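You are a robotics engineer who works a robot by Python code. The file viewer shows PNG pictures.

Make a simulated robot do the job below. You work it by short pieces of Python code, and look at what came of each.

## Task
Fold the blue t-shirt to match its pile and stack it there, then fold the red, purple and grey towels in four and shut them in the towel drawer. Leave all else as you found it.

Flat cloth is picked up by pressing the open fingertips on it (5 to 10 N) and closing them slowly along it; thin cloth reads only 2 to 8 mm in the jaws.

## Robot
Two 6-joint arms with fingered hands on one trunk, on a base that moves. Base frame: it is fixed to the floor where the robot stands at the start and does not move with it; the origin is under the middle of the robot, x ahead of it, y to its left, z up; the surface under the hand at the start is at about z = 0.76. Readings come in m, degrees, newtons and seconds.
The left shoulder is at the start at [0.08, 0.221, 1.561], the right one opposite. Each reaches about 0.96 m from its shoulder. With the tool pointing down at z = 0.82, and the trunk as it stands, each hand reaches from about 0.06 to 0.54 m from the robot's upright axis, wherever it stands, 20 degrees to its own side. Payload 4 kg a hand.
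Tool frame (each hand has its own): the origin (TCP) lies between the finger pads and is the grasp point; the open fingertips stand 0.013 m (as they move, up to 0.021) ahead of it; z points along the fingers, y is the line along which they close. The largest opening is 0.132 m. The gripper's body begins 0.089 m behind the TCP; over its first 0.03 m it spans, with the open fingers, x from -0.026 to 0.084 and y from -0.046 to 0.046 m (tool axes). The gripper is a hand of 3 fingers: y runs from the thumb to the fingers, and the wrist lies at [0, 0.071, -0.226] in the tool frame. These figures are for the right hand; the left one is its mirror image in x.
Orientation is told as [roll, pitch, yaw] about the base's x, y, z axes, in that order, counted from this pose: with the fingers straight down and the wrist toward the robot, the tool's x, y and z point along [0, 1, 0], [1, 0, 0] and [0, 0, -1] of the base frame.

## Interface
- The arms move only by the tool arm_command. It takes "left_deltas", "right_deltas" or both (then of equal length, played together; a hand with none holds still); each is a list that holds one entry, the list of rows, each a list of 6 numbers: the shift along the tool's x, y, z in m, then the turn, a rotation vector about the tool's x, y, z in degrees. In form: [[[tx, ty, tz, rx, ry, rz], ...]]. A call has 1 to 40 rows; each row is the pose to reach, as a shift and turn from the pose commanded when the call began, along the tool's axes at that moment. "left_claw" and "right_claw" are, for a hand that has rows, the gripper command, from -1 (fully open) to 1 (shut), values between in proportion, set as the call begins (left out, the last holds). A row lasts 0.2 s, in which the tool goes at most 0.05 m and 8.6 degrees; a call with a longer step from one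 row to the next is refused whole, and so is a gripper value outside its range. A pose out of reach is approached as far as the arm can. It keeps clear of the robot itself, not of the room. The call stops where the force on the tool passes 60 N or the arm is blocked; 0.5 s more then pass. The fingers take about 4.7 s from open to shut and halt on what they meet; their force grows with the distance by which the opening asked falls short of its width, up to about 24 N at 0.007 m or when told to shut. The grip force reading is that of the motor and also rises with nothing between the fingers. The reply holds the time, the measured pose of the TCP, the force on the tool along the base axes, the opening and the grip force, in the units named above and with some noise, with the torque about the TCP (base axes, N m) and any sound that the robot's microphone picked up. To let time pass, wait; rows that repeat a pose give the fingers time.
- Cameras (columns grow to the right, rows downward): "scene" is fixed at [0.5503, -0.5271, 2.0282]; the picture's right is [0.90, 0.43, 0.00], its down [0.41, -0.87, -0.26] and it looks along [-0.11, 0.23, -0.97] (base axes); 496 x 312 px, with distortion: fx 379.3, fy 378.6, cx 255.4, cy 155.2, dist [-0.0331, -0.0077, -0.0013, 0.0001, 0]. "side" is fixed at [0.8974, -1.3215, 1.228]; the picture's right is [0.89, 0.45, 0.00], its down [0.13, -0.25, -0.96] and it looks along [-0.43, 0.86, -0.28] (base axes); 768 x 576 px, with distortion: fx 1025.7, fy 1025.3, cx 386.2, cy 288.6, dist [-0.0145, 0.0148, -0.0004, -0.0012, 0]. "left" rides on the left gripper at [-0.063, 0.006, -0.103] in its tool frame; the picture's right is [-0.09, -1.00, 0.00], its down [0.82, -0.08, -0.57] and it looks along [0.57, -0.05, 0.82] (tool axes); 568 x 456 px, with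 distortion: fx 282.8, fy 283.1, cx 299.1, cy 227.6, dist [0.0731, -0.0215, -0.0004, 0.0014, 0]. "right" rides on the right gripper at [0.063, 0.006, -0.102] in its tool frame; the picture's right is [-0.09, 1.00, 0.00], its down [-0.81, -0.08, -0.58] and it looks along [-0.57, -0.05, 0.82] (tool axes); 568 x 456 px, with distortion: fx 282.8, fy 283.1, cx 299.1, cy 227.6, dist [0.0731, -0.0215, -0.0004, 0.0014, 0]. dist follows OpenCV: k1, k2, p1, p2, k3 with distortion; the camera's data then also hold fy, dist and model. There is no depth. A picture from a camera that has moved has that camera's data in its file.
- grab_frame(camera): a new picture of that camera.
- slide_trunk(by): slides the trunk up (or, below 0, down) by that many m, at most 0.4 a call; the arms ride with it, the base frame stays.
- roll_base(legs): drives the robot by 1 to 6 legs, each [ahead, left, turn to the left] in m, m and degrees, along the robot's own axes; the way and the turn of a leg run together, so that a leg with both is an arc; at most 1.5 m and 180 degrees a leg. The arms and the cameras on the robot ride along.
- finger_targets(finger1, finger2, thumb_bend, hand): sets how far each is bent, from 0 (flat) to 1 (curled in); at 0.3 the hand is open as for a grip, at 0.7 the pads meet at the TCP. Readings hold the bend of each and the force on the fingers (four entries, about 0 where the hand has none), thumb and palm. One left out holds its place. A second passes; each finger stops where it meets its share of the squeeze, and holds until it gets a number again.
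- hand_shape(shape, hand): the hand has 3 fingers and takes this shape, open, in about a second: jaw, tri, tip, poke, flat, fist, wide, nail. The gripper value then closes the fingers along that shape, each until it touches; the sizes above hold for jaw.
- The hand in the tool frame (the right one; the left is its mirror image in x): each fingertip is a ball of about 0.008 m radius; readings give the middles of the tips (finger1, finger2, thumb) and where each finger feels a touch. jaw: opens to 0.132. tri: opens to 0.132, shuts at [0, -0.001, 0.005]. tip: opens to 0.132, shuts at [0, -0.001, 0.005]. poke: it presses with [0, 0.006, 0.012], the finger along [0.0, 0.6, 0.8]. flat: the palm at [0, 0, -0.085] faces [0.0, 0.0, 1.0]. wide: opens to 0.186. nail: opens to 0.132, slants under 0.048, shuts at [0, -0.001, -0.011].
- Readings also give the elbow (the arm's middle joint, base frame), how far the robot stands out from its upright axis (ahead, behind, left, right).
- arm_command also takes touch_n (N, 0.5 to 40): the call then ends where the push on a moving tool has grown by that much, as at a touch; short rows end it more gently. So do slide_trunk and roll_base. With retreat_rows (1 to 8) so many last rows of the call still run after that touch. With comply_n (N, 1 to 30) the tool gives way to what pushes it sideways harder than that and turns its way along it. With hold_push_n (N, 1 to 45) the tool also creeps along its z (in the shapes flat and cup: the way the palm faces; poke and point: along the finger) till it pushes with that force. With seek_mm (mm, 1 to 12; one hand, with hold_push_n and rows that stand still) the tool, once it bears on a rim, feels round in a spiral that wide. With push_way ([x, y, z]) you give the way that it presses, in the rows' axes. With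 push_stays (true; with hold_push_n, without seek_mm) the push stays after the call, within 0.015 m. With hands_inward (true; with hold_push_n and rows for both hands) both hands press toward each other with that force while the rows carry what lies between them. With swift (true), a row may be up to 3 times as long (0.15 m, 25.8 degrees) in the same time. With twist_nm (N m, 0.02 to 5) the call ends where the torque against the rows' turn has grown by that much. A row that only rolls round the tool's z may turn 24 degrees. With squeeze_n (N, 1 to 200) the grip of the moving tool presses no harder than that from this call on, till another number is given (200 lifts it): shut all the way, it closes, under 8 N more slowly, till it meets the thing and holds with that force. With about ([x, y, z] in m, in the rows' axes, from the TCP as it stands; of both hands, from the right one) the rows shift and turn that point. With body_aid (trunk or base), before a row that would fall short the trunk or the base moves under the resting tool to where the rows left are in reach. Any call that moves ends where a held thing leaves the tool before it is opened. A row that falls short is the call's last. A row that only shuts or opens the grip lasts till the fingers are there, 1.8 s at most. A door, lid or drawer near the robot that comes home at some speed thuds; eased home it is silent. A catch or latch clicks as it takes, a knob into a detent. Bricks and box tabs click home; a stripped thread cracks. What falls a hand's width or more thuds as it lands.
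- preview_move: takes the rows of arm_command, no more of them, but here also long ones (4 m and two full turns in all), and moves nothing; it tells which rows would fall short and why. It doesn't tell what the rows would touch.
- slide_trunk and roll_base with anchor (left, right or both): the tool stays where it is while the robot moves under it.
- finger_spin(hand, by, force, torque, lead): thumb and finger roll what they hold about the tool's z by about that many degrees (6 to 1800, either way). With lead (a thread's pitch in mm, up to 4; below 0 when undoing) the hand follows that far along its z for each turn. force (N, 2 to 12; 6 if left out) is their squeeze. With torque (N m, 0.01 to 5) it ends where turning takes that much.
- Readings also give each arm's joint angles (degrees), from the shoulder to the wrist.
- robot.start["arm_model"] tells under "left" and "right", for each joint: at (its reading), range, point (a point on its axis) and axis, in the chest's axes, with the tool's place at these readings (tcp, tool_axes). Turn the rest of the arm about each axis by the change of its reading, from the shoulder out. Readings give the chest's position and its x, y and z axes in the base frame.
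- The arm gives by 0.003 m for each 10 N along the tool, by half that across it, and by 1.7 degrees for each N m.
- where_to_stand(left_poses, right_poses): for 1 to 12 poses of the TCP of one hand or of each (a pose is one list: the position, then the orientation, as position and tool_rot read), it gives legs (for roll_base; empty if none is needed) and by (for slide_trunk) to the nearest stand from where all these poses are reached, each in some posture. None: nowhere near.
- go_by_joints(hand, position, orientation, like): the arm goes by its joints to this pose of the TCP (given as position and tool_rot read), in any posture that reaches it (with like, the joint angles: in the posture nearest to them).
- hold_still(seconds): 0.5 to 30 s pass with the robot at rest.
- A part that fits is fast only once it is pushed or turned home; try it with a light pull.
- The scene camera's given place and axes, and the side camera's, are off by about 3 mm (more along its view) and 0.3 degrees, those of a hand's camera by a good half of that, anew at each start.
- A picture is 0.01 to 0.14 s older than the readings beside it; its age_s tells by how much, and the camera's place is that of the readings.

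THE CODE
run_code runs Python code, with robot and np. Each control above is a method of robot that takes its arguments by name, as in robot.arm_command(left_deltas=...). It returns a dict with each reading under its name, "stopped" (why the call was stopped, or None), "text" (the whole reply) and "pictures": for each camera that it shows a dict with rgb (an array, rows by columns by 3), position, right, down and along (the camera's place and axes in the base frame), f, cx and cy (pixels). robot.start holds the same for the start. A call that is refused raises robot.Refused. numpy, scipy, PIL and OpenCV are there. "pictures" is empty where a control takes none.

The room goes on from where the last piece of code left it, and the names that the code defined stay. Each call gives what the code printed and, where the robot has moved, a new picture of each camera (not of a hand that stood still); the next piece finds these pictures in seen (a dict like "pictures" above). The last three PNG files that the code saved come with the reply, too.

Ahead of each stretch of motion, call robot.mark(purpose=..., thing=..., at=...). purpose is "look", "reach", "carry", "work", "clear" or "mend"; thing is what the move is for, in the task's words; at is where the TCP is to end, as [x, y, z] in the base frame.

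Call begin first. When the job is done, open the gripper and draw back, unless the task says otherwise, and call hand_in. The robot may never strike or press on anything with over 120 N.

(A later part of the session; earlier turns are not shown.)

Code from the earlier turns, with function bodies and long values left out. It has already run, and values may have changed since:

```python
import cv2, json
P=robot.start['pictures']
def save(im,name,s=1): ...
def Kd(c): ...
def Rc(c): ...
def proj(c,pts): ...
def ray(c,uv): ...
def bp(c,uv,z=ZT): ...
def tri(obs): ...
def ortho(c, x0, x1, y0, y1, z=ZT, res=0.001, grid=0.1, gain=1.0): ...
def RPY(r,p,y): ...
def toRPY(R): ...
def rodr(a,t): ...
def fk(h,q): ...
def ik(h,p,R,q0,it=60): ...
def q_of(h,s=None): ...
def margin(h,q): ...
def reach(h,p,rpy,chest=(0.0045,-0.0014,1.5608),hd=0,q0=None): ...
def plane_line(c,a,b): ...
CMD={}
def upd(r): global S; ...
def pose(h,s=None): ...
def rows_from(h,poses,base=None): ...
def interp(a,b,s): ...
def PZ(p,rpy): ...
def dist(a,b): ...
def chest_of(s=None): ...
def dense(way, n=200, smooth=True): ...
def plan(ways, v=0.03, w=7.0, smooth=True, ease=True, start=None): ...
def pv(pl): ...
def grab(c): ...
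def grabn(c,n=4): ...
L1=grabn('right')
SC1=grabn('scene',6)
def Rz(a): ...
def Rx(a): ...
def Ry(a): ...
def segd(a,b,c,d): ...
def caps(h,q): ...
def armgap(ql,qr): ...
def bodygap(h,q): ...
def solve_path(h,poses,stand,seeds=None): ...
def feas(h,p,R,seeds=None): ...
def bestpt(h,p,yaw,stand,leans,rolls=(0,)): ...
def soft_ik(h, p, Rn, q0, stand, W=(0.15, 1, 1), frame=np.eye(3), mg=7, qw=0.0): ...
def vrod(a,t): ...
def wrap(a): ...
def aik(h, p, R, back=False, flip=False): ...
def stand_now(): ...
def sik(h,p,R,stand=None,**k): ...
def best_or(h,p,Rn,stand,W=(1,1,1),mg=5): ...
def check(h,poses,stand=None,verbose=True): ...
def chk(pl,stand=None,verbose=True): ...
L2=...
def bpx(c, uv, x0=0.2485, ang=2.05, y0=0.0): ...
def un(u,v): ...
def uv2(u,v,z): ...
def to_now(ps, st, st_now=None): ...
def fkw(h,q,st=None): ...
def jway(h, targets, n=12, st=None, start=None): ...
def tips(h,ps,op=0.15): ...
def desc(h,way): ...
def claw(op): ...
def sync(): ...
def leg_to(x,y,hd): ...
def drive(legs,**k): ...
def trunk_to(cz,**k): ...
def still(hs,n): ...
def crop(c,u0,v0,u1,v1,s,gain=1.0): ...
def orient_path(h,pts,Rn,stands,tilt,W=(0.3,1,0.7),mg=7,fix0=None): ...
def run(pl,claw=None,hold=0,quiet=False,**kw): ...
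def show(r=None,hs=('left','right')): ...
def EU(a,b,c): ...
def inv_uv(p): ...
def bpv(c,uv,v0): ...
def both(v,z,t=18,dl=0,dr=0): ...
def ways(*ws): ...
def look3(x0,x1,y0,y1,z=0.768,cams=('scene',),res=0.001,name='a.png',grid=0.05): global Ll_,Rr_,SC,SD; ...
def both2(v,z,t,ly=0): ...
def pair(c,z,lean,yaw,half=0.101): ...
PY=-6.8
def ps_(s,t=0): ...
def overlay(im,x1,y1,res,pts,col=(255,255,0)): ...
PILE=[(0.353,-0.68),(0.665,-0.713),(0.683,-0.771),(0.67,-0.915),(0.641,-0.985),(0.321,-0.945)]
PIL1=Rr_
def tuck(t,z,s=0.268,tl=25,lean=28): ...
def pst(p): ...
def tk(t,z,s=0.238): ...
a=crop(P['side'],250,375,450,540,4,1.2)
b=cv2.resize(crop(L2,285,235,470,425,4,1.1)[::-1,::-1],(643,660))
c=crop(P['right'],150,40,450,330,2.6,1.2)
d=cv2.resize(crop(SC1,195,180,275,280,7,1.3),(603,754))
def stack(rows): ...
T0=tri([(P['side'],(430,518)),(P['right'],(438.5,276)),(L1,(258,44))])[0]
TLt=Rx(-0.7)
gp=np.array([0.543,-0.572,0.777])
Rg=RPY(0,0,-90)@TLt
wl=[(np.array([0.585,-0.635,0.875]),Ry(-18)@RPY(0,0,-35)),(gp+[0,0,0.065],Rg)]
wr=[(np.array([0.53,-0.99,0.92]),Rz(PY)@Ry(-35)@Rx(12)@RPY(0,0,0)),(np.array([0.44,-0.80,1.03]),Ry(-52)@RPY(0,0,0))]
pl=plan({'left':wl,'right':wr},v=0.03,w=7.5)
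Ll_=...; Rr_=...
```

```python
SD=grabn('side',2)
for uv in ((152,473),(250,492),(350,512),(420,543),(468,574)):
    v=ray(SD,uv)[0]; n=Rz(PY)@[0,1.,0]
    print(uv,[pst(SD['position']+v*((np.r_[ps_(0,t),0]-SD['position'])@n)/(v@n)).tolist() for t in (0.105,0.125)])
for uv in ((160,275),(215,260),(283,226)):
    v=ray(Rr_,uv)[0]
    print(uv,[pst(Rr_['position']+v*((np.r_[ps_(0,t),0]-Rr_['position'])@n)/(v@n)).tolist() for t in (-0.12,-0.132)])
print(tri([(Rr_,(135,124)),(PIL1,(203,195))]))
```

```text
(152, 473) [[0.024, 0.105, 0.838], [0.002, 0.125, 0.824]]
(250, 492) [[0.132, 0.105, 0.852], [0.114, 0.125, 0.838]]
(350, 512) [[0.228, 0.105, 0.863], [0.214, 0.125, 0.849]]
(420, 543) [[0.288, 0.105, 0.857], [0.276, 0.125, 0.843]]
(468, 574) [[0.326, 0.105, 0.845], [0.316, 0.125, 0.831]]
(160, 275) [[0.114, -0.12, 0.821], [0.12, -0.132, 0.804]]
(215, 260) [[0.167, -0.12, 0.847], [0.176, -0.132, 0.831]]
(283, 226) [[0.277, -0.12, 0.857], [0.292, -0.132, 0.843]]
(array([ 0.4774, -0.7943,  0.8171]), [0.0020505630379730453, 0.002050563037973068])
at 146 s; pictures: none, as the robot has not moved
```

```python
def pinch(ps,zc=0.777,f=5,op=0.04,v=0.016,pre=None):
    # ps: {hand:(xy,R)}; down to zc, press, shut
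    ws={h:([pre[h]] if pre else [])+[(np.r_[p[:2],zc if np.isscalar(zc) else zc[h]],R)] for h,(p,R) in ps.items()}
    pl=plan(ws,v=v)
    if not chk(pl,verbose=False): chk(pl); return None
    r=run(pl,quiet=True)
    if r['stopped']: show(); return None
    r=run(still(ps,4),hold_push_n=f,quiet=True)
    if min(r[h+'_force'][2] for h in ps)<f*0.55: r=run(still(ps,3),hold_push_n=f,quiet=True)
    show(r,list(ps))
    n=int(np.ceil(op/0.028/0.2))+1
    return run(still(ps,n),claw={h:1 for h in ps},hold_push_n=f)
r=pinch({'left':(np.array([0.543,-0.571]),Rg)},0.7765,4)
```

```text
* left_touch [None, None, [0.0012, -0.0309, 0.0133]]
t 149.3 stopped  base [-0.018, -0.739, -6.5] cz 1.4852
  left [0.5418, -0.5711, 0.7739] [-0.2, -0.4, -89.7] F [-0.7, 0.6, 5.6] T [0.07, 0.04, 0.04] open 0.0394 gf 0.1 q [-8, 18, 54, -38, -85, -68]
  * left_touch [[-0.01, 0.0056, 0.0151], None, None]
t 153.4 stopped  base [-0.018, -0.739, -6.5] cz 1.4852
  left [0.5425, -0.5711, 0.7747] [-0.2, -0.6, -89.8] F [1.0, -0.1, 4.3] T [-0.13, 0.16, 0.03] open 0.0 gf 24.2 q [-7, 18, 54, -38, -85, -68]
at 153 s; pictures: scene, left, side
```

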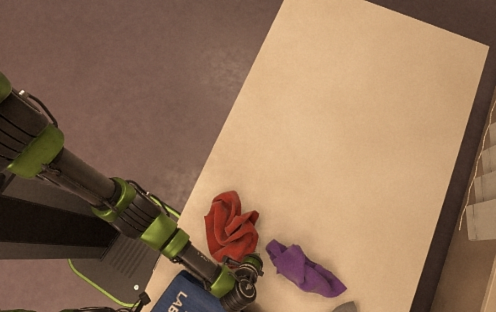

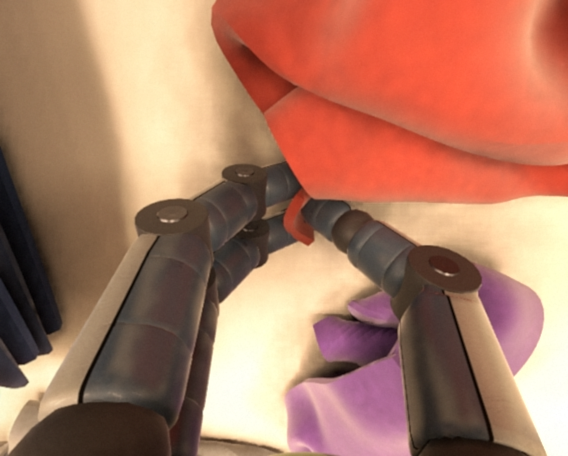

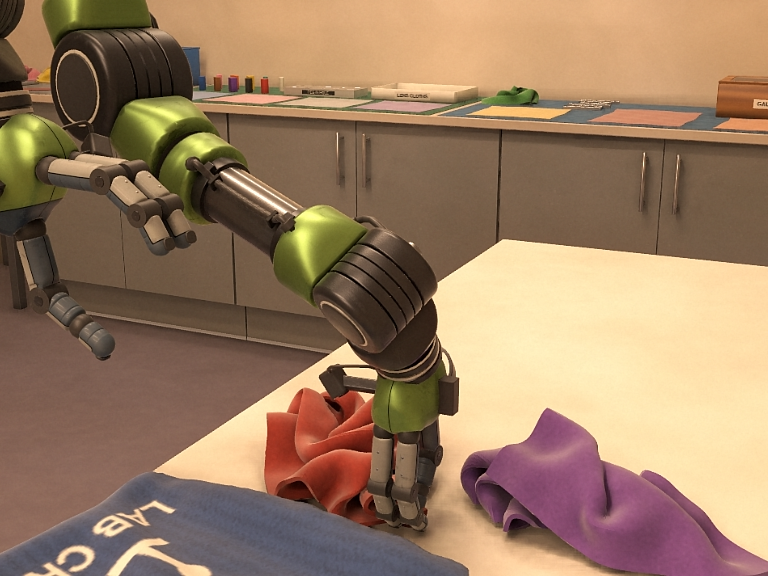

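```python
robot.mark(purpose='carry',thing='red towel',at=[0.53,-0.36,1.19])
B=RPY(0,0,-90)
pl=plan({'left':[(np.array([0.54,-0.565,0.83]),Ry(-5)@B),(np.array([0.52,-0.50,0.95]),Rz(5)@Ry(-25)@B),(np.array([0.52,-0.42,1.08]),Rz(10)@Ry(-45)@B),(np.array([0.53,-0.36,1.19]),Rz(15)@Ry(-60)@B)]},v=0.025)
if chk(pl): r=run(pl,hold=2)
```

```text
left margin 9.7 (row 20/21) jump 8.7 body 0.10 worst q [ 16.  -7. 137. -46. -78. -74.] end [ 16.  -7. 137. -46. -78. -74.]
  arm gap 0.056
t 158.3 stopped  base [-0.018, -0.739, -6.5] cz 1.4851
  left [0.5283, -0.3585, 1.1895] [60.0, -0.1, -75.1] F [0.1, -0.7, -1.3] T [0.04, -0.11, 0.08] open 0.0 gf 24.0 q [17, -7, 138, -45, -78, -74]
at 158 s; pictures: scene, left, side
```

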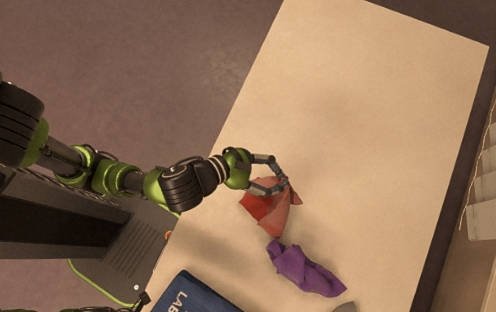

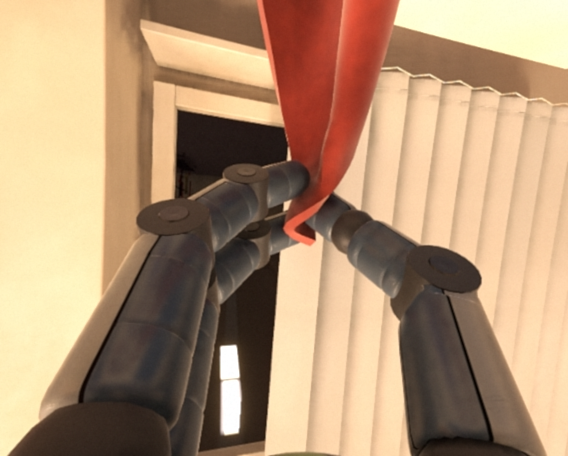

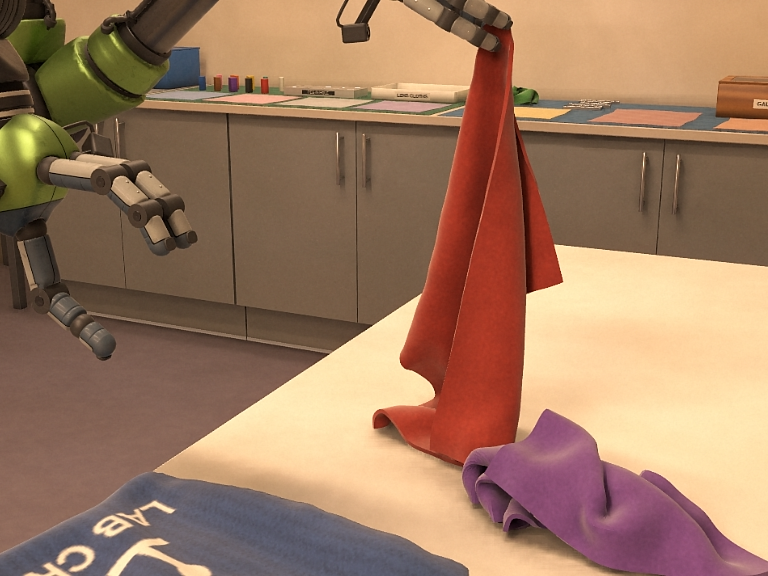

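```python
SD=grabn('side',2); SC=grabn('scene',5)
save(stack([[crop(SD,350,0,600,480,1.8,1.3),crop(SC,220,140,330,250,7,1.3)]]),'a.png')
C1,e=tri([(SD,(563,282)),(SC,(303,202))]); pL=pose('left')[0]; print(C1,e,'len',np.linalg.norm(C1-pL),'az',np.degrees(np.arctan2(*(C1-pL)[[1,0]])))
STW=(0.06,-0.05,2)
for az in (-30,-50,-70,-90):
    for tl in (35,50,65):
        R=Rz(az)@Ry(-tl)@B
        print(az,tl,[int(sik('left',[x,0.09,z],R,STW+(cz,))[1][0]) for x,z,cz in ((0.45,1.28,1.58),(0.55,1.28,1.58),(0.68,1.02,1.58),(0.68,1.02,1.5),(0.44,0.79,1.58),(0.44,0.79,1.5))],sik('left',[0.45,0.09,1.28],R,STW+(1.58,))[0].round(0))
```

```text
[ 0.6078 -0.3321  0.9391] [0.0019735526503284226, 0.001973552650328305] len 0.26400820019664345 az 18.360026334199368
-30 35 [-9, 5, 56, 44, 47, 41] [[ -27.  -11.  156.  -38. -104. -106.]]
-30 50 [-10, 2, 56, 42, 37, 39] [[-25. -26. 158. -35. -80. -88.]]
-30 65 [-7, 3, 61, 46, 15, 41] [[-24. -39. 154. -41. -55. -68.]]
-50 35 [-9, 5, 53, 44, 47, 41] [[ -12.  -12.  157.  -12.  -95. -124.]]
-50 50 [-9, 3, 48, 45, -6, 40] [[  -1.  -25.  157.    3.  -72. -121.]]
-50 65 [-5, 6, 16, 39, 10, 26] [[   9.  -35.  152.   23.  -50. -128.]]
-70 35 [-6, 9, 16, 21, 29, -7] [[   1.   -8.  153.   14.  -96. -143.]]
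-70 50 [-3, 10, 2, 14, 31, 29] [[  13.  -16.  151.   32.  -82. -144.]]
-70 65 [1, 14, 1, 1, -10, 43] [[  22.  -22.  145.   51.  -72. -150.]]
-90 35 [0, 14, -4, -3, 40, 21] [[   8.   -1.  147.   34. -102. -157.]]
-90 50 [5, 16, 5, -7, 21, 34] [[  17.   -5.  142.   50.  -94. -156.]]
-90 65 [12, 16, 16, 0, -17, 32] [[  23.   -9.  135.   65.  -88. -157.]]
at 162 s; pictures: a.png
```

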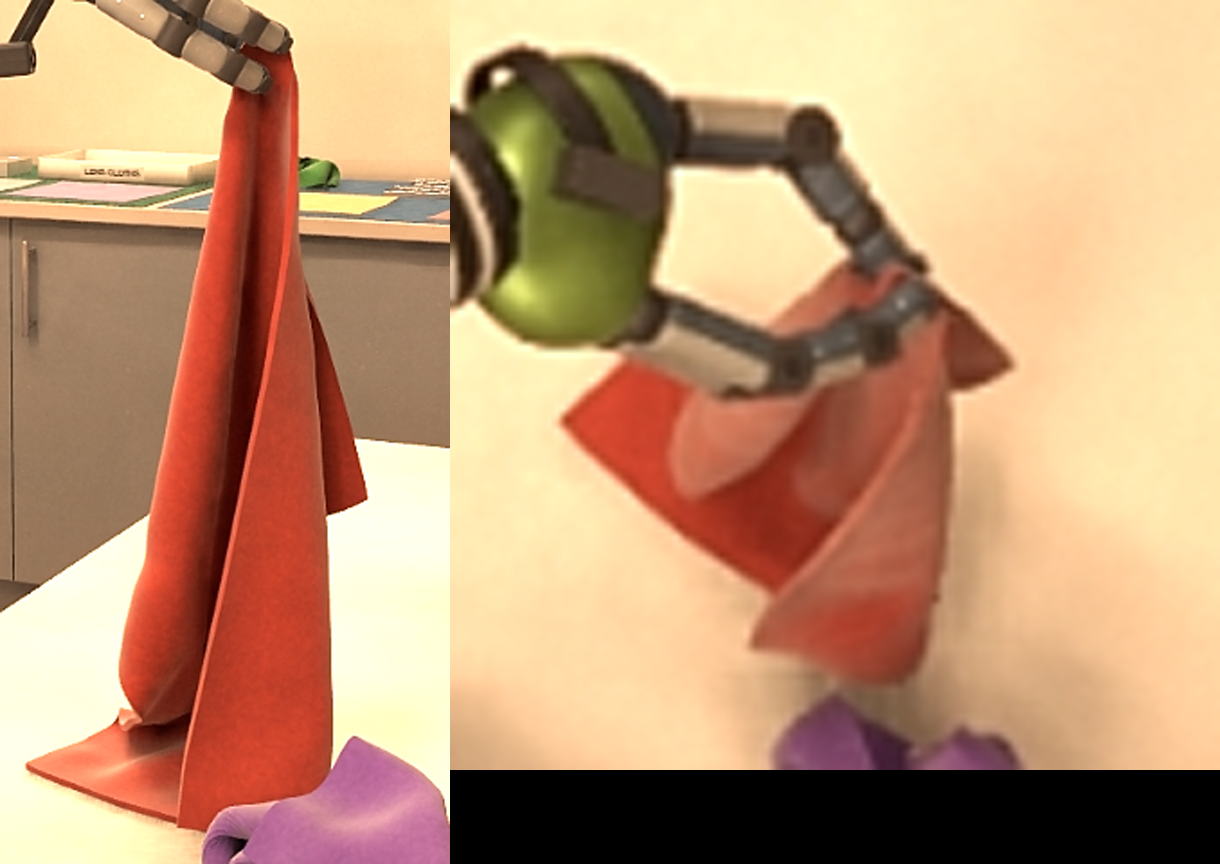

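```python
STW=(0.05,-0.10,2,1.583)
def HL(az,tl): return Rz(az)@Ry(-tl)@RPY(0,0,-90)
def HR(az,tl): return Rz(az)@Ry(-tl)@RPY(0,0,90)
for az in (60,75,90):
    print(az,[int(sik('right',[0.55,-0.13,1.06],HR(az,tl),STW)[1][0]) for tl in (30,45,60,75)],[int(sik('left',[0.55,0.02,1.285],HL(-az,tl),STW)[1][0]) for tl in (45,55,65,75)])
robot.mark(purpose='carry',thing='red towel',at=[0.55,0.02,1.285])
r=trunk_to(1.583); r=drive([leg_to(*STW[:3])]); show()
tl_=(np.array([0.55,0.02,1.288]),HL(-88,62)); tr_=(np.array([0.54,-0.19,1.10]),HR(80,50))
wl=jway('left',[tl_],12); wr=jway('right',[tr_],12)
desc('left',wl[1::2]); desc('right',wr[1::2])
pl=plan({'left':wl,'right':wr},v=0.03,w=7); ok=chk(pl)
```

```text
60 [34, 34, 39, -4] [7, 8, 10, 14]
75 [35, 26, 7, 0] [13, 15, 18, 22]
90 [12, 3, -7, 4] [18, 18, 17, 16]
t 168.2 stopped  base [0.0519, -0.0944, 2.2] cz 1.5834
  left [0.5314, 0.3667, 1.2869] [60.0, -0.2, -66.2] F [-0.3, -0.9, -1.3] T [0.07, -0.14, 0.05] open 0.0 gf 23.4 q [17, -7, 138, -45, -78, -74]
  right [0.5116, -0.0823, 1.1282] [-0.3, -51.9, 8.9] F [0.6, 2.4, -1.6] T [-0.27, -0.1, -0.3] open 0.0917 gf 0.1 q [-38, -7, 123, -7, -106, 29]
   [0.565 0.303 1.253] [ 52.  -5. -83.] tipz 1.239
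   [0.585 0.234 1.235] [  48.   -9. -101.] tipz 1.215
   [0.59  0.166 1.233] [  48.  -13. -121.] tipz 1.208
   [0.583 0.106 1.243] [  52.  -13. -141.] tipz 1.218
   [0.569 0.057 1.262] [  57.   -9. -161.] tipz 1.244
   [0.55  0.02  1.288] [  62.   -0. -178.] tipz 1.282
   [ 0.524 -0.05   1.126] [  1. -56.  36.] tipz 1.056
   [ 0.521 -0.037  1.133] [-12. -63.  72.] tipz 1.061
   [ 0.512 -0.047  1.14 ] [-42. -61. 120.] tipz 1.07
   [ 0.508 -0.078  1.137] [-58. -45. 151.] tipz 1.079
   [ 0.517 -0.126  1.121] [-58. -23. 164.] tipz 1.086
   [ 0.54 -0.19  1.1 ] [-50.  -0. 170.] tipz 1.092
left margin 9.9 (row 0/24) jump 4.5 body 0.12 worst q [ 16.  -7. 137. -44. -78. -76.] end [  11.    5.  123.   53.  -80. -151.]
right margin 4.8 (row 23/24) jump 9.0 body 0.10 worst q [  10.  -11.  113.   42.  -57. -167.] end [  10.  -11.  113.   42.  -57. -167.]
  arm gap 0.165
at 168 s; pictures: scene, right, left, side
```

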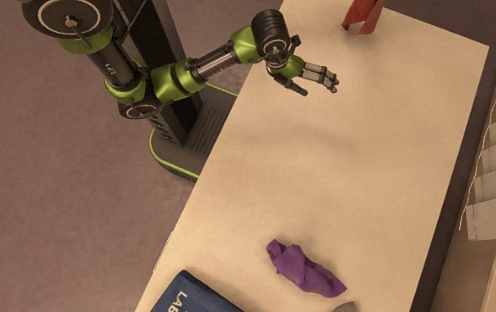

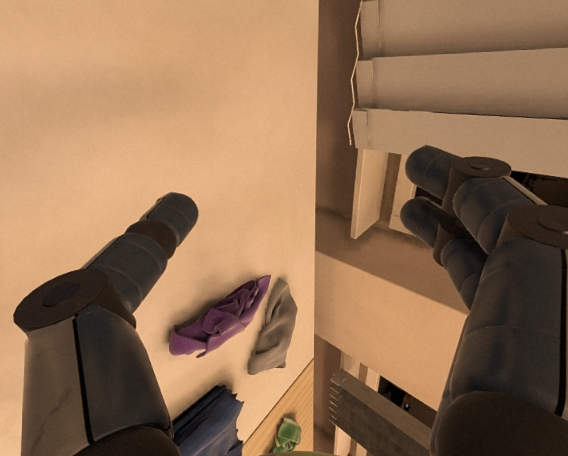

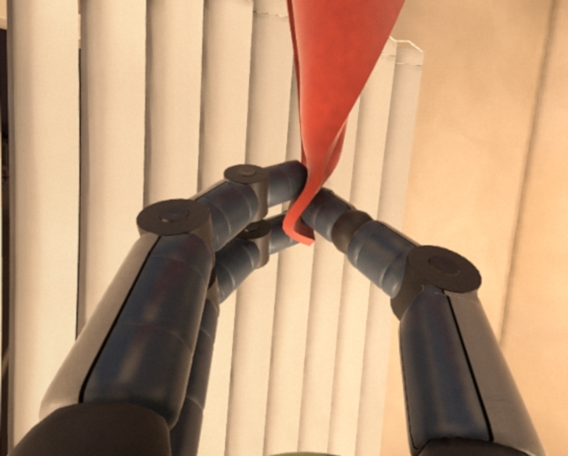

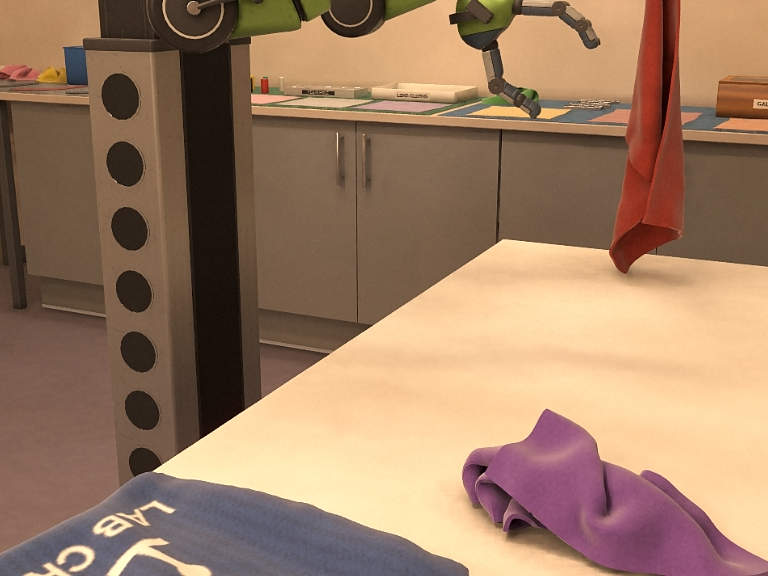

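```python
tr_=(np.array([0.53,-0.20,1.09]),HR(70,48))
wl=jway('left',[tl_],12); wr=jway('right',[tr_],12)
wl=[(np.r_[p[:2],1.29+0.008*np.sin(np.pi*(i+1)/12)],R) for i,(p,R) in enumerate(wl)]
pl=plan({'left':wl,'right':wr},v=0.025,w=6)
if chk(pl):
    r=run(pl,hold=4)
    SD=grabn('side',2); SC=grabn('scene',5)
    save(stack([[crop(SD,400,0,720,360,2.4,1.3),crop(SC,270,0,400,130,6,1.3)]]),'a.png')
```

```text
left margin 8.3 (row 3/26) jump 4.3 body 0.12 worst q [ 15.  -2. 139. -32. -84. -88.] end [  11.    5.  123.   53.  -80. -151.]
right margin 10.5 (row 0/26) jump 7.8 body 0.08 worst q [ -37.   -7.  123.   -6. -105.   25.] end [   8.  -17.  117.   32.  -49. -157.]
  arm gap 0.166
t 177.5 stopped  base [0.0519, -0.0944, 2.2] cz 1.5834
  left [0.55, 0.0183, 1.2904] [62.0, -0.2, -177.9] F [0.4, 0.1, -0.3] T [0.01, 0.03, -0.09] open 0.0 gf 23.8 q [11, 5, 124, 53, -80, -151]
  right [0.5301, -0.2018, 1.0898] [-48.2, -0.2, 160.2] F [1.3, 2.2, -0.4] T [-0.2, 0.11, -0.03] open 0.0917 gf 0.1 q [8, -17, 118, 32, -50, -157]
at 178 s; pictures: scene, right, left, side, a.png
```

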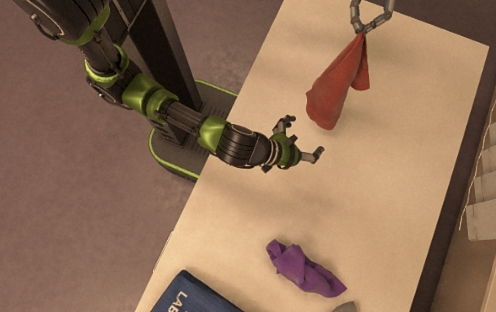

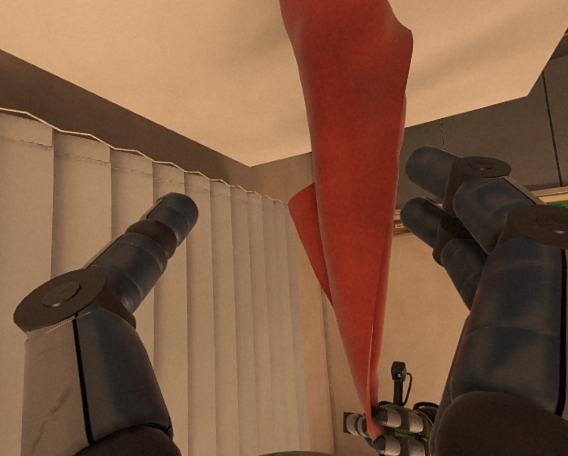

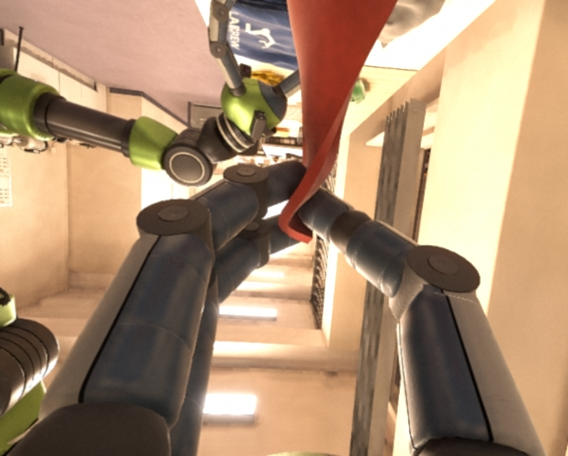

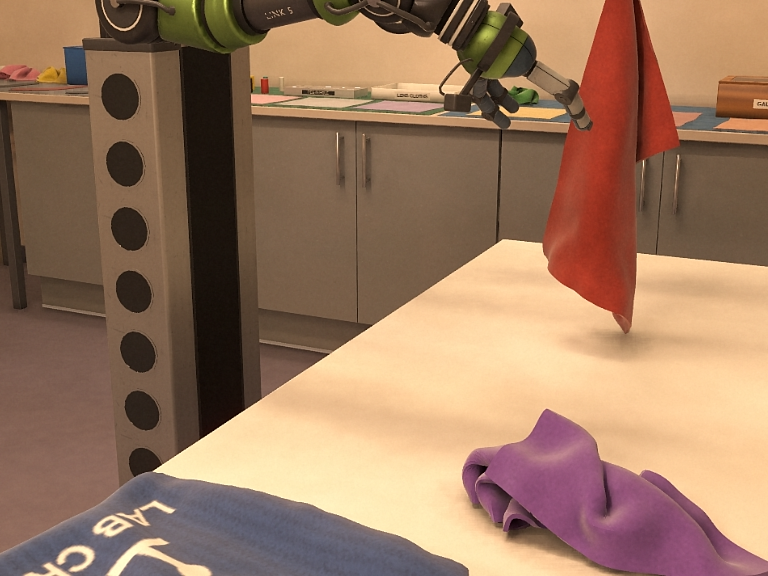

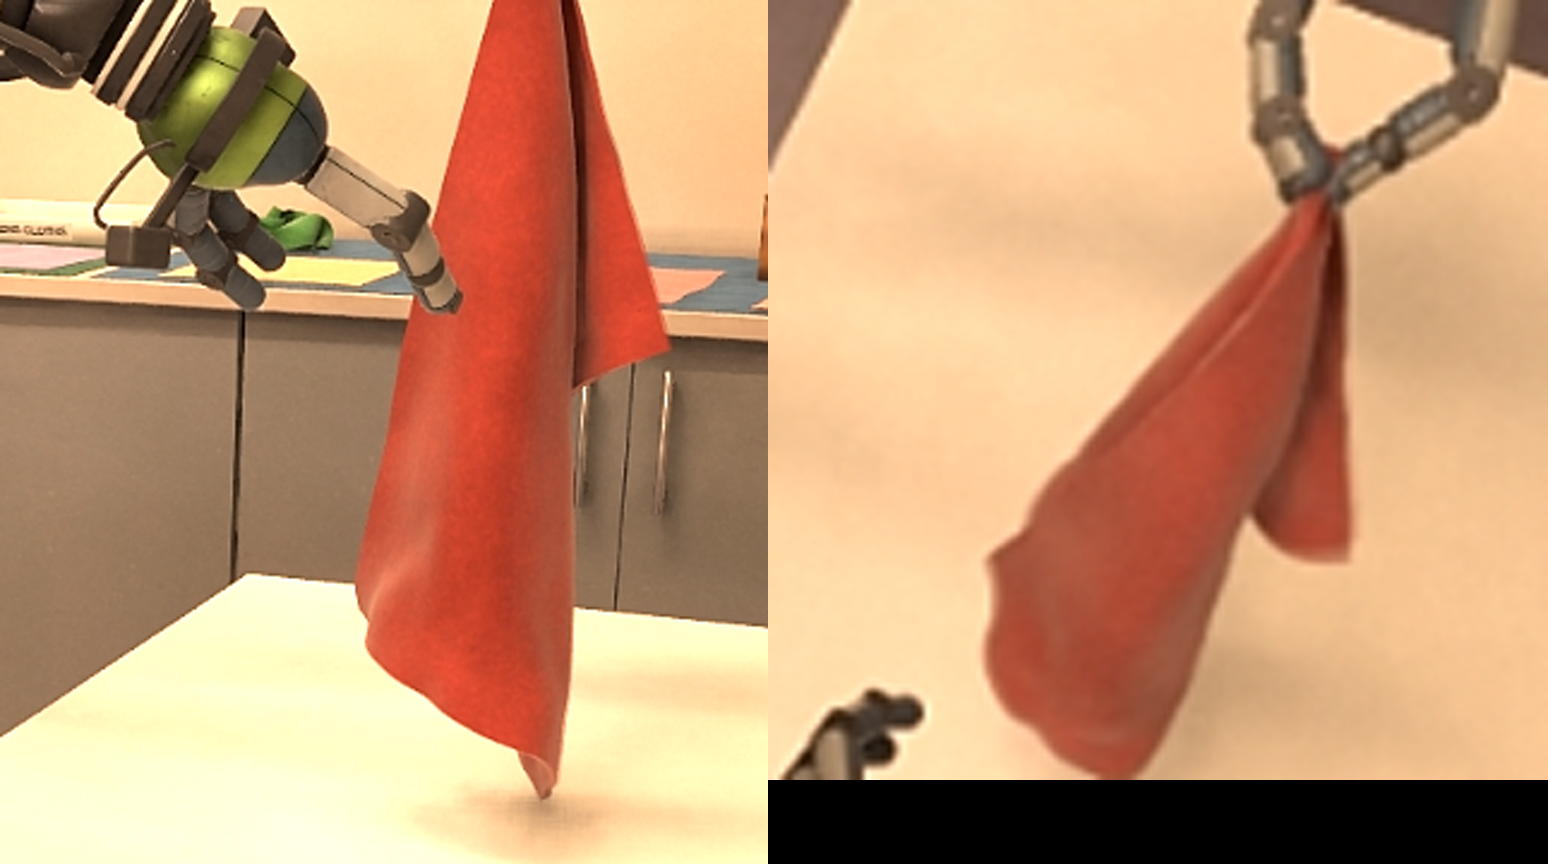

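```python
Rr_=grabn('right',4); Ll_=grabn('left',3); SD=grabn('side',2); SC=grabn('scene',4)
C1,e=tri([(SD,(679,146)),(SC,(368,89)),(Rr_,(288,204))]); pL=pose('left')[0]; print(C1,e,np.linalg.norm(C1-pL))
print(tri([(SD,(638,161)),(Rr_,(315,183))]),tri([(SC,(306,92)),(Rr_,(411,32))]),tri([(SD,(627,332)),(SC,(330,129))]))
save(stack([[crop(Rr_,280,270,440,456,4.5,2.0)[::-1,::-1],crop(Ll_,250,60,400,260,4.2,1.1)[::-1,::-1]]]),'a.png')
```

```text
[0.6434 0.0298 1.0333] [0.0012866913821764907, 0.0016019786742314372, 0.0021138353805430065] 0.27380877458592096
(array([0.5959, 0.0167, 1.0141]), [0.0009868572466870148, 0.000986857246687031]) (array([0.4741, 0.0256, 0.8608]), [0.002539450513860045, 0.0025394505138601918]) (array([ 0.6047, -0.0333,  0.7935]), [0.003224373728982482, 0.0032243737289827444])
at 181 s; pictures: a.png
```

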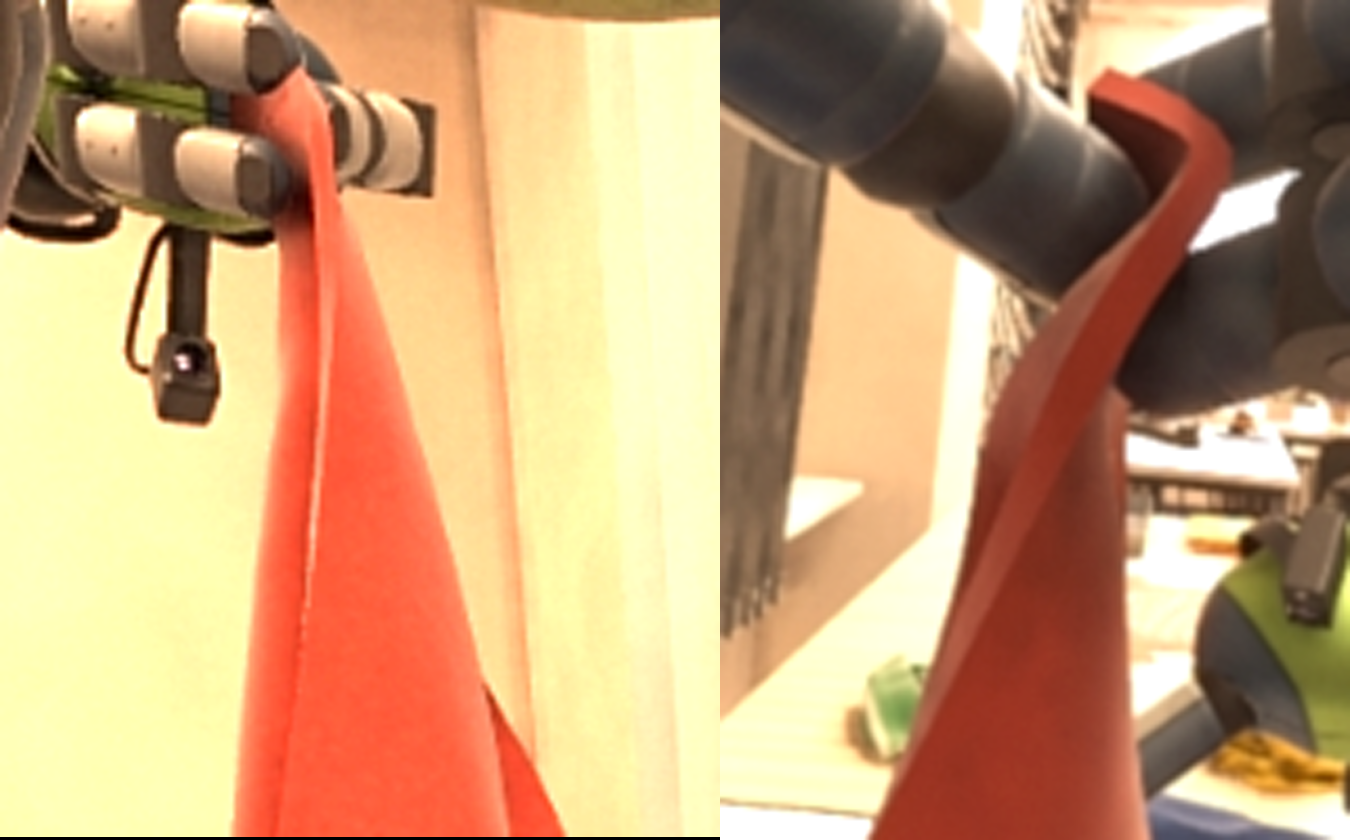

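```python
tl_=(np.array([0.62,0.03,1.288]),Rz(0)@Ry(-70)@RPY(0,0,0)); tr_=(np.array([0.41,-0.10,1.07]),HR(25,50))
print(sik('left',*tl_),sik('right',*tr_))
p0=CMD['left'][0]
wl=jway('left',[tl_],12); wl=[(p0+(tl_[0]-p0)*(i+1)/12,R) for i,(p,R) in enumerate(wl)]
wr=[interp(CMD['right'],tr_,min(1,(i+1)/9)) for i in range(12)]
pl=plan({'left':wl,'right':wr},v=0.025,w=7)
robot.mark(purpose='reach',thing='red towel',at=tr_[0].tolist())
if chk(pl):
    r=run(pl,hold=4)
    SD=grabn('side',2); SC=grabn('scene',5)
    save(stack([[crop(SD,450,0,768,360,2.4,1.3),crop(SC,280,0,410,130,6,1.3)]]),'a.png')
```

```text
(array([[ -20.6148,    4.0419,  131.7077,   -9.5028, -106.9931,   13.2874]]), array([8.0069])) (array([[-63.8531, -25.6705, 119.4733, -60.3128, -90.7205, -32.319 ]]), array([24.2795]))
left margin 8.0 (row 23/24) jump 8.1 body 0.15 worst q [ -21.    4.  132.  -10. -107.   13.] end [ -21.    4.  132.  -10. -107.   13.]
right margin 18.2 (row 0/24) jump 12.0 body 0.07 worst q [   7.  -18.  118.   29.  -48. -154.] end [-64. -26. 119. -60. -91. -32.]
  arm gap 0.098
t 187.4 stopped  base [0.0519, -0.0944, 2.2] cz 1.5834
  left [0.6194, 0.0286, 1.2876] [0.7, -69.9, -1.0] F [0.4, -1.1, -0.4] T [0.05, 0.01, 0.12] open 0.0 gf 24.3 q [-21, 4, 132, -10, -107, 13]
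  right [0.4095, -0.1014, 1.0698] [-50.0, 0.1, 115.1] F [1.2, 2.4, -1.2] T [-0.2, -0.02, -0.31] open 0.0917 gf 0.0 q [-65, -26, 120, -61, -92, -32]
at 188 s; pictures: scene, right, left, side, a.png
```

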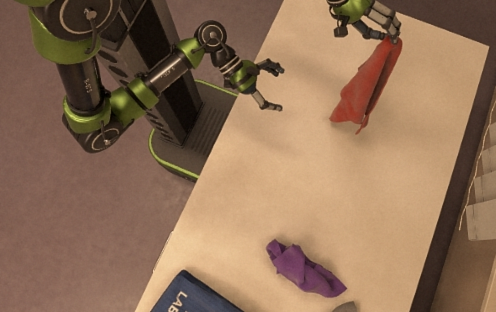

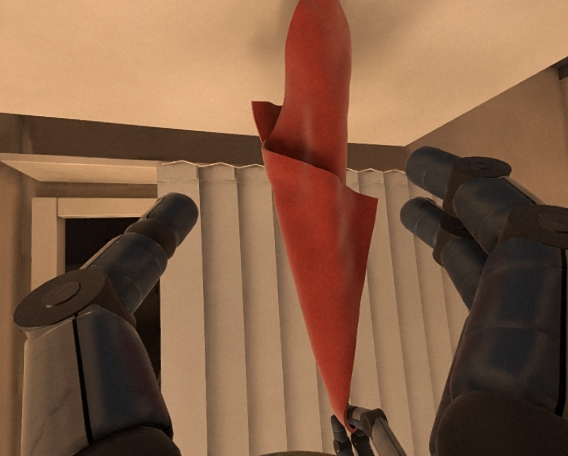

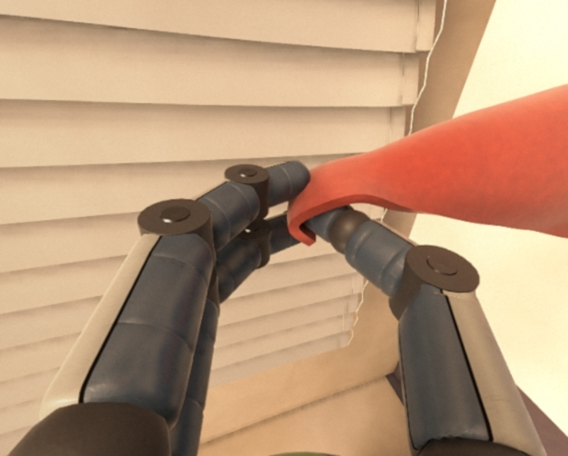

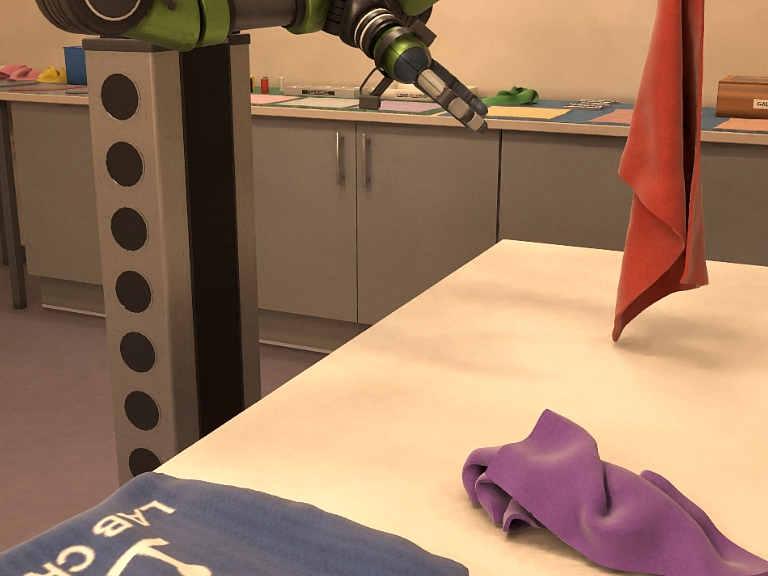

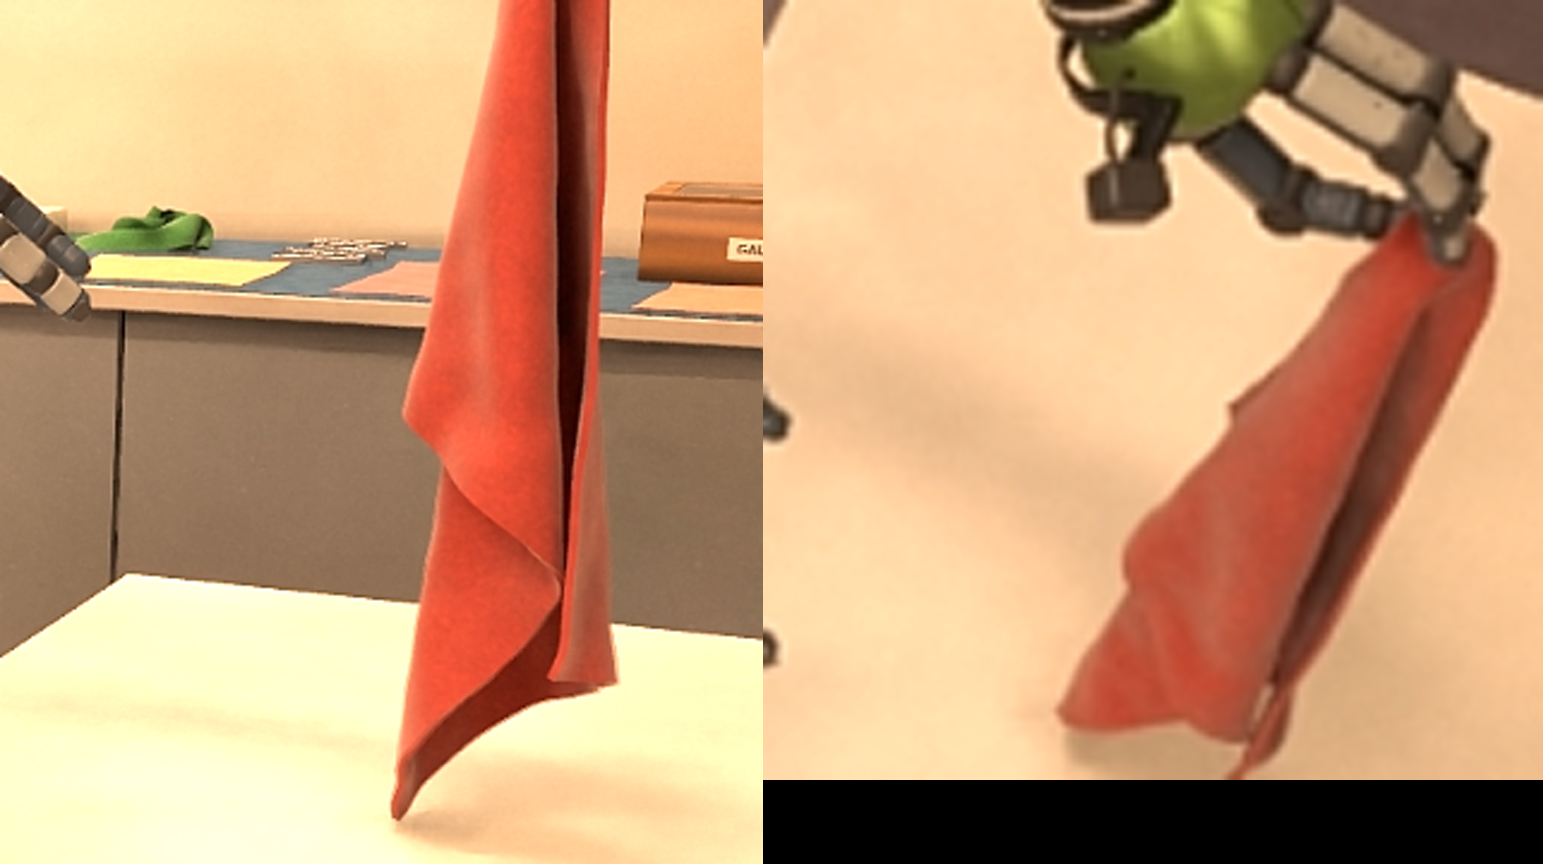

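```python
Rr_=grabn('right',3); SD=grabn('side',2); SC=grabn('scene',5)
C1,e=tri([(SC,(357.5,68)),(Rr_,(378,198))]); pL=pose('left')[0]; print(C1,e,np.linalg.norm(C1-pL),proj(SD,C1))
print('bulge',tri([(SD,(618,173)),(Rr_,(335,177)),(SC,(340,92))]))
for uv in ((346,185),(360,193)):
    v=ray(Rr_,uv)[0]; print([ (Rr_['position']+v*d).round(3).tolist() for d in (0.27,0.29,0.31)])
save(stack([[crop(Rr_,230,80,400,300,4,1.8)[::-1,::-1],crop(SC,325,30,405,140,8,1.3)]]),'a.png')
for yaw in (30,50,70,90):
    print(yaw,[[int(sik('left',[0.62,y,1.288],Rz(yaw)@Ry(-l)@RPY(0,0,0))[1][0]) for l in (60,70,80)] for y in (0.03,0.13)],[int(sik('left',[0.62,0.03,1.288],Ry(-l)@RPY(0,0,yaw))[1][0]) for l in (50,60,70)])
```

```text
[0.5932 0.0838 1.0245] [0.0007459868419110184, 0.0007459868419109132] 0.2700990468278062 [[648.3831 145.456 ]]
bulge (array([0.5737, 0.0077, 1.0002]), [0.0034695626154550344, 0.0074765840500863245, 0.005304269035364309])
[[0.522, -0.005, 1.028], [0.539, 0.005, 1.023], [0.555, 0.015, 1.019]]
[[0.517, 0.006, 1.036], [0.533, 0.017, 1.032], [0.549, 0.028, 1.029]]
30 [[-9, 0, 11], [-8, 3, 15]] [-8, 3, 13]
50 [[-11, -5, 2], [-11, -2, 6]] [2, 13, 13]
70 [[-13, -9, -5], [-13, -8, -2]] [15, 14, 14]
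90 [[-14, -13, -11], [-15, -12, -9]] [15, 14, 15]
at 190 s; pictures: a.png
```

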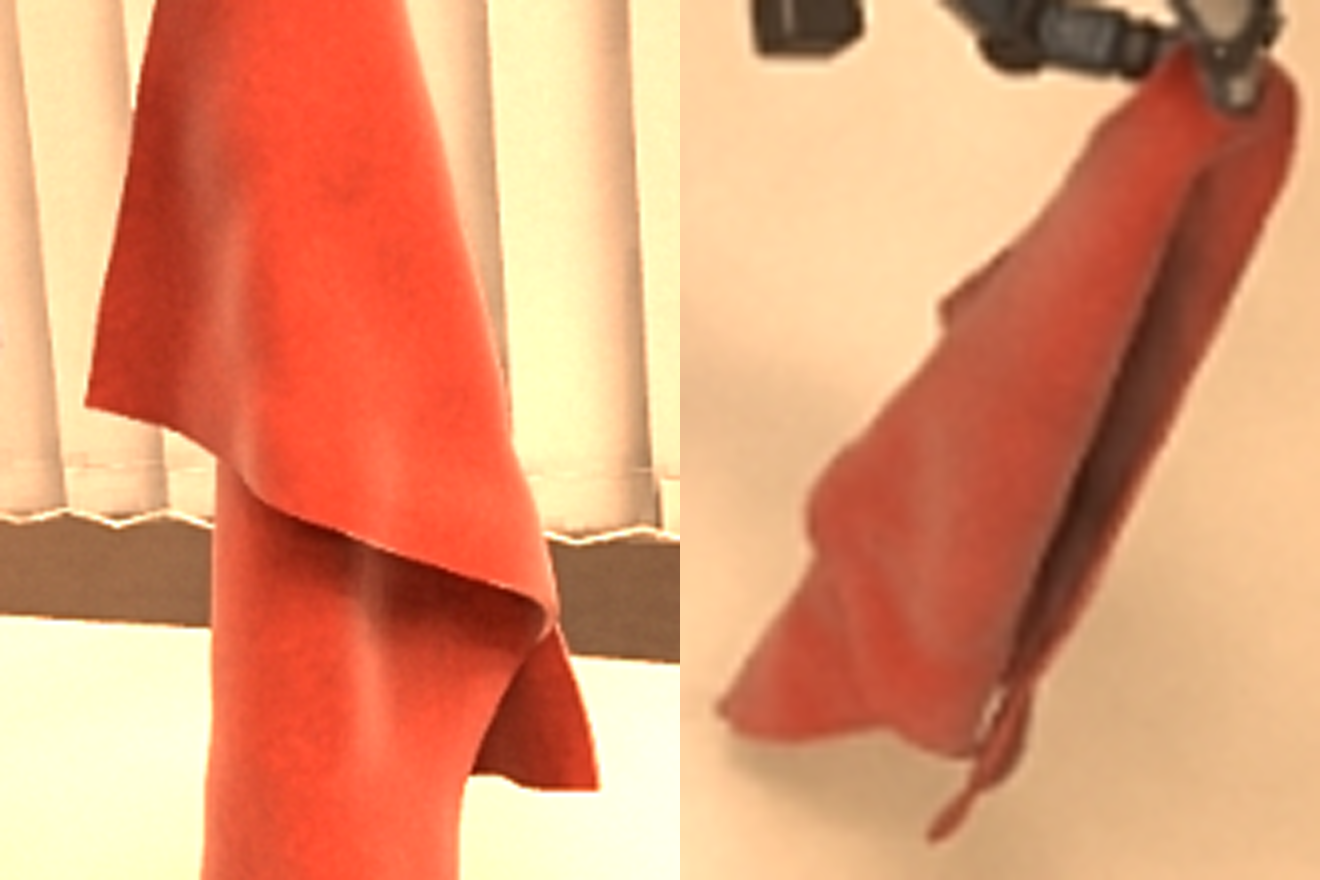

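```python
save(stack([[crop(SD,655,240,725,305,8,1.3),crop(SC,345,112,380,142,16,1.3),crop(Rr_,240,90,295,155,8,1.8)]]),'a.png')
C2,e=tri([(SD,(680,283)),(SC,(358.5,133.5)),(Rr_,(252,101))]); print(C2,e,np.linalg.norm(C2-pL))
print(tri([(SD,(707,285)),(SC,(366,124)),(Rr_,(272,104))]))
print('diag',tri([(SD,(615,342)),(SC,(330,119))]))
```

```text
[ 0.6796 -0.0466  0.873 ] [0.006268251393780116, 0.008825765988397807, 0.004853019068775624] 0.4256426388138679
(array([ 0.6993, -0.0054,  0.8625]), [0.0012657796596668598, 0.00895291638166189, 0.009638262146935927])
diag (array([0.5856, 0.0114, 0.7631]), [0.0031671626623825805, 0.003167162662382466])
at 190 s; pictures: a.png
```

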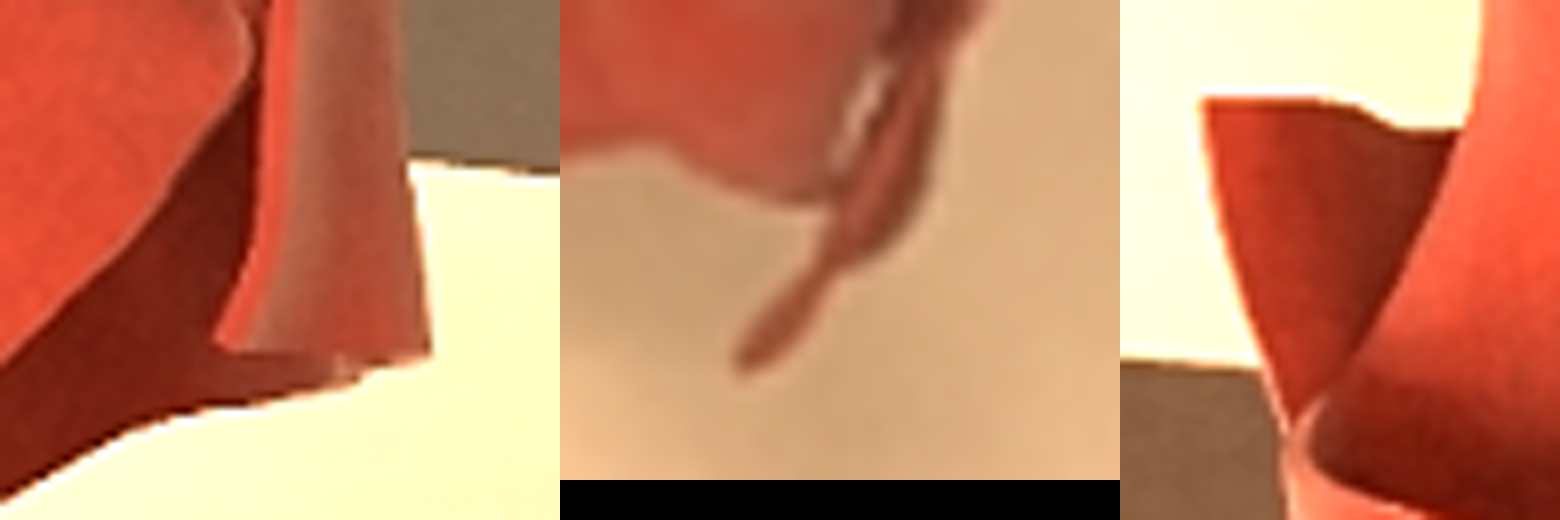

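```python
C2,e=tri([(SD,(681.5,282.3)),(SC,(355.8,134.9)),(Rr_,(250,102))]); print(C2,e,np.linalg.norm(C2-pL))
Rg=HR(68,48); gp=C2+np.array([0.005,0.017,0.019])-0.005*Rg[:,2]
pre=(gp-0.06*Rg[:,2]*[1,1,0.3],Rg)
print(sik('right',*pre),sik('right',gp,Rg))
robot.mark(purpose='reach',thing='red towel',at=gp.tolist())
pl=plan({'right':[(np.array([0.52,-0.15,0.97]),HR(45,48)),pre]},v=0.03,w=7)
if chk(pl):
    r=run(pl,claw={'right':claw(0.045)},hold=1)
    Rr_=grabn('right',2); SD=grabn('side',2); print(proj(Rr_,C2),proj(SD,C2))
```

```text
[ 0.6779 -0.0519  0.8747] [0.002262819609707705, 0.0033120476774324763, 0.0027968935939426667] 0.4247200944057014
(array([[ -11.655 ,   11.1184,   56.6618,   29.129 ,  -10.1399, -151.6516]]), array([20.3484])) (array([[ -16.3559,   18.4905,   43.6002,   16.1725,   -3.1872, -136.6262]]), array([21.4816]))
right margin 20.3 (row 12/13) jump 14.9 body 0.10 worst q [ -12.   11.   57.   29.  -10. -152.] end [ -12.   11.   57.   29.  -10. -152.]
  arm gap 0.113
t 193.1 stopped  base [0.0519, -0.0944, 2.2] cz 1.5834
  right [0.6642, -0.0806, 0.9089] [-48.1, -0.2, 157.8] F [1.1, 1.7, -0.4] T [-0.14, 0.06, -0.04] open 0.0449 gf 0.0 q [-12, 10, 58, 26, -11, -149]
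[[294.1337 160.2886]] [[682.973  283.4117]]
at 194 s; pictures: scene, right, side
```

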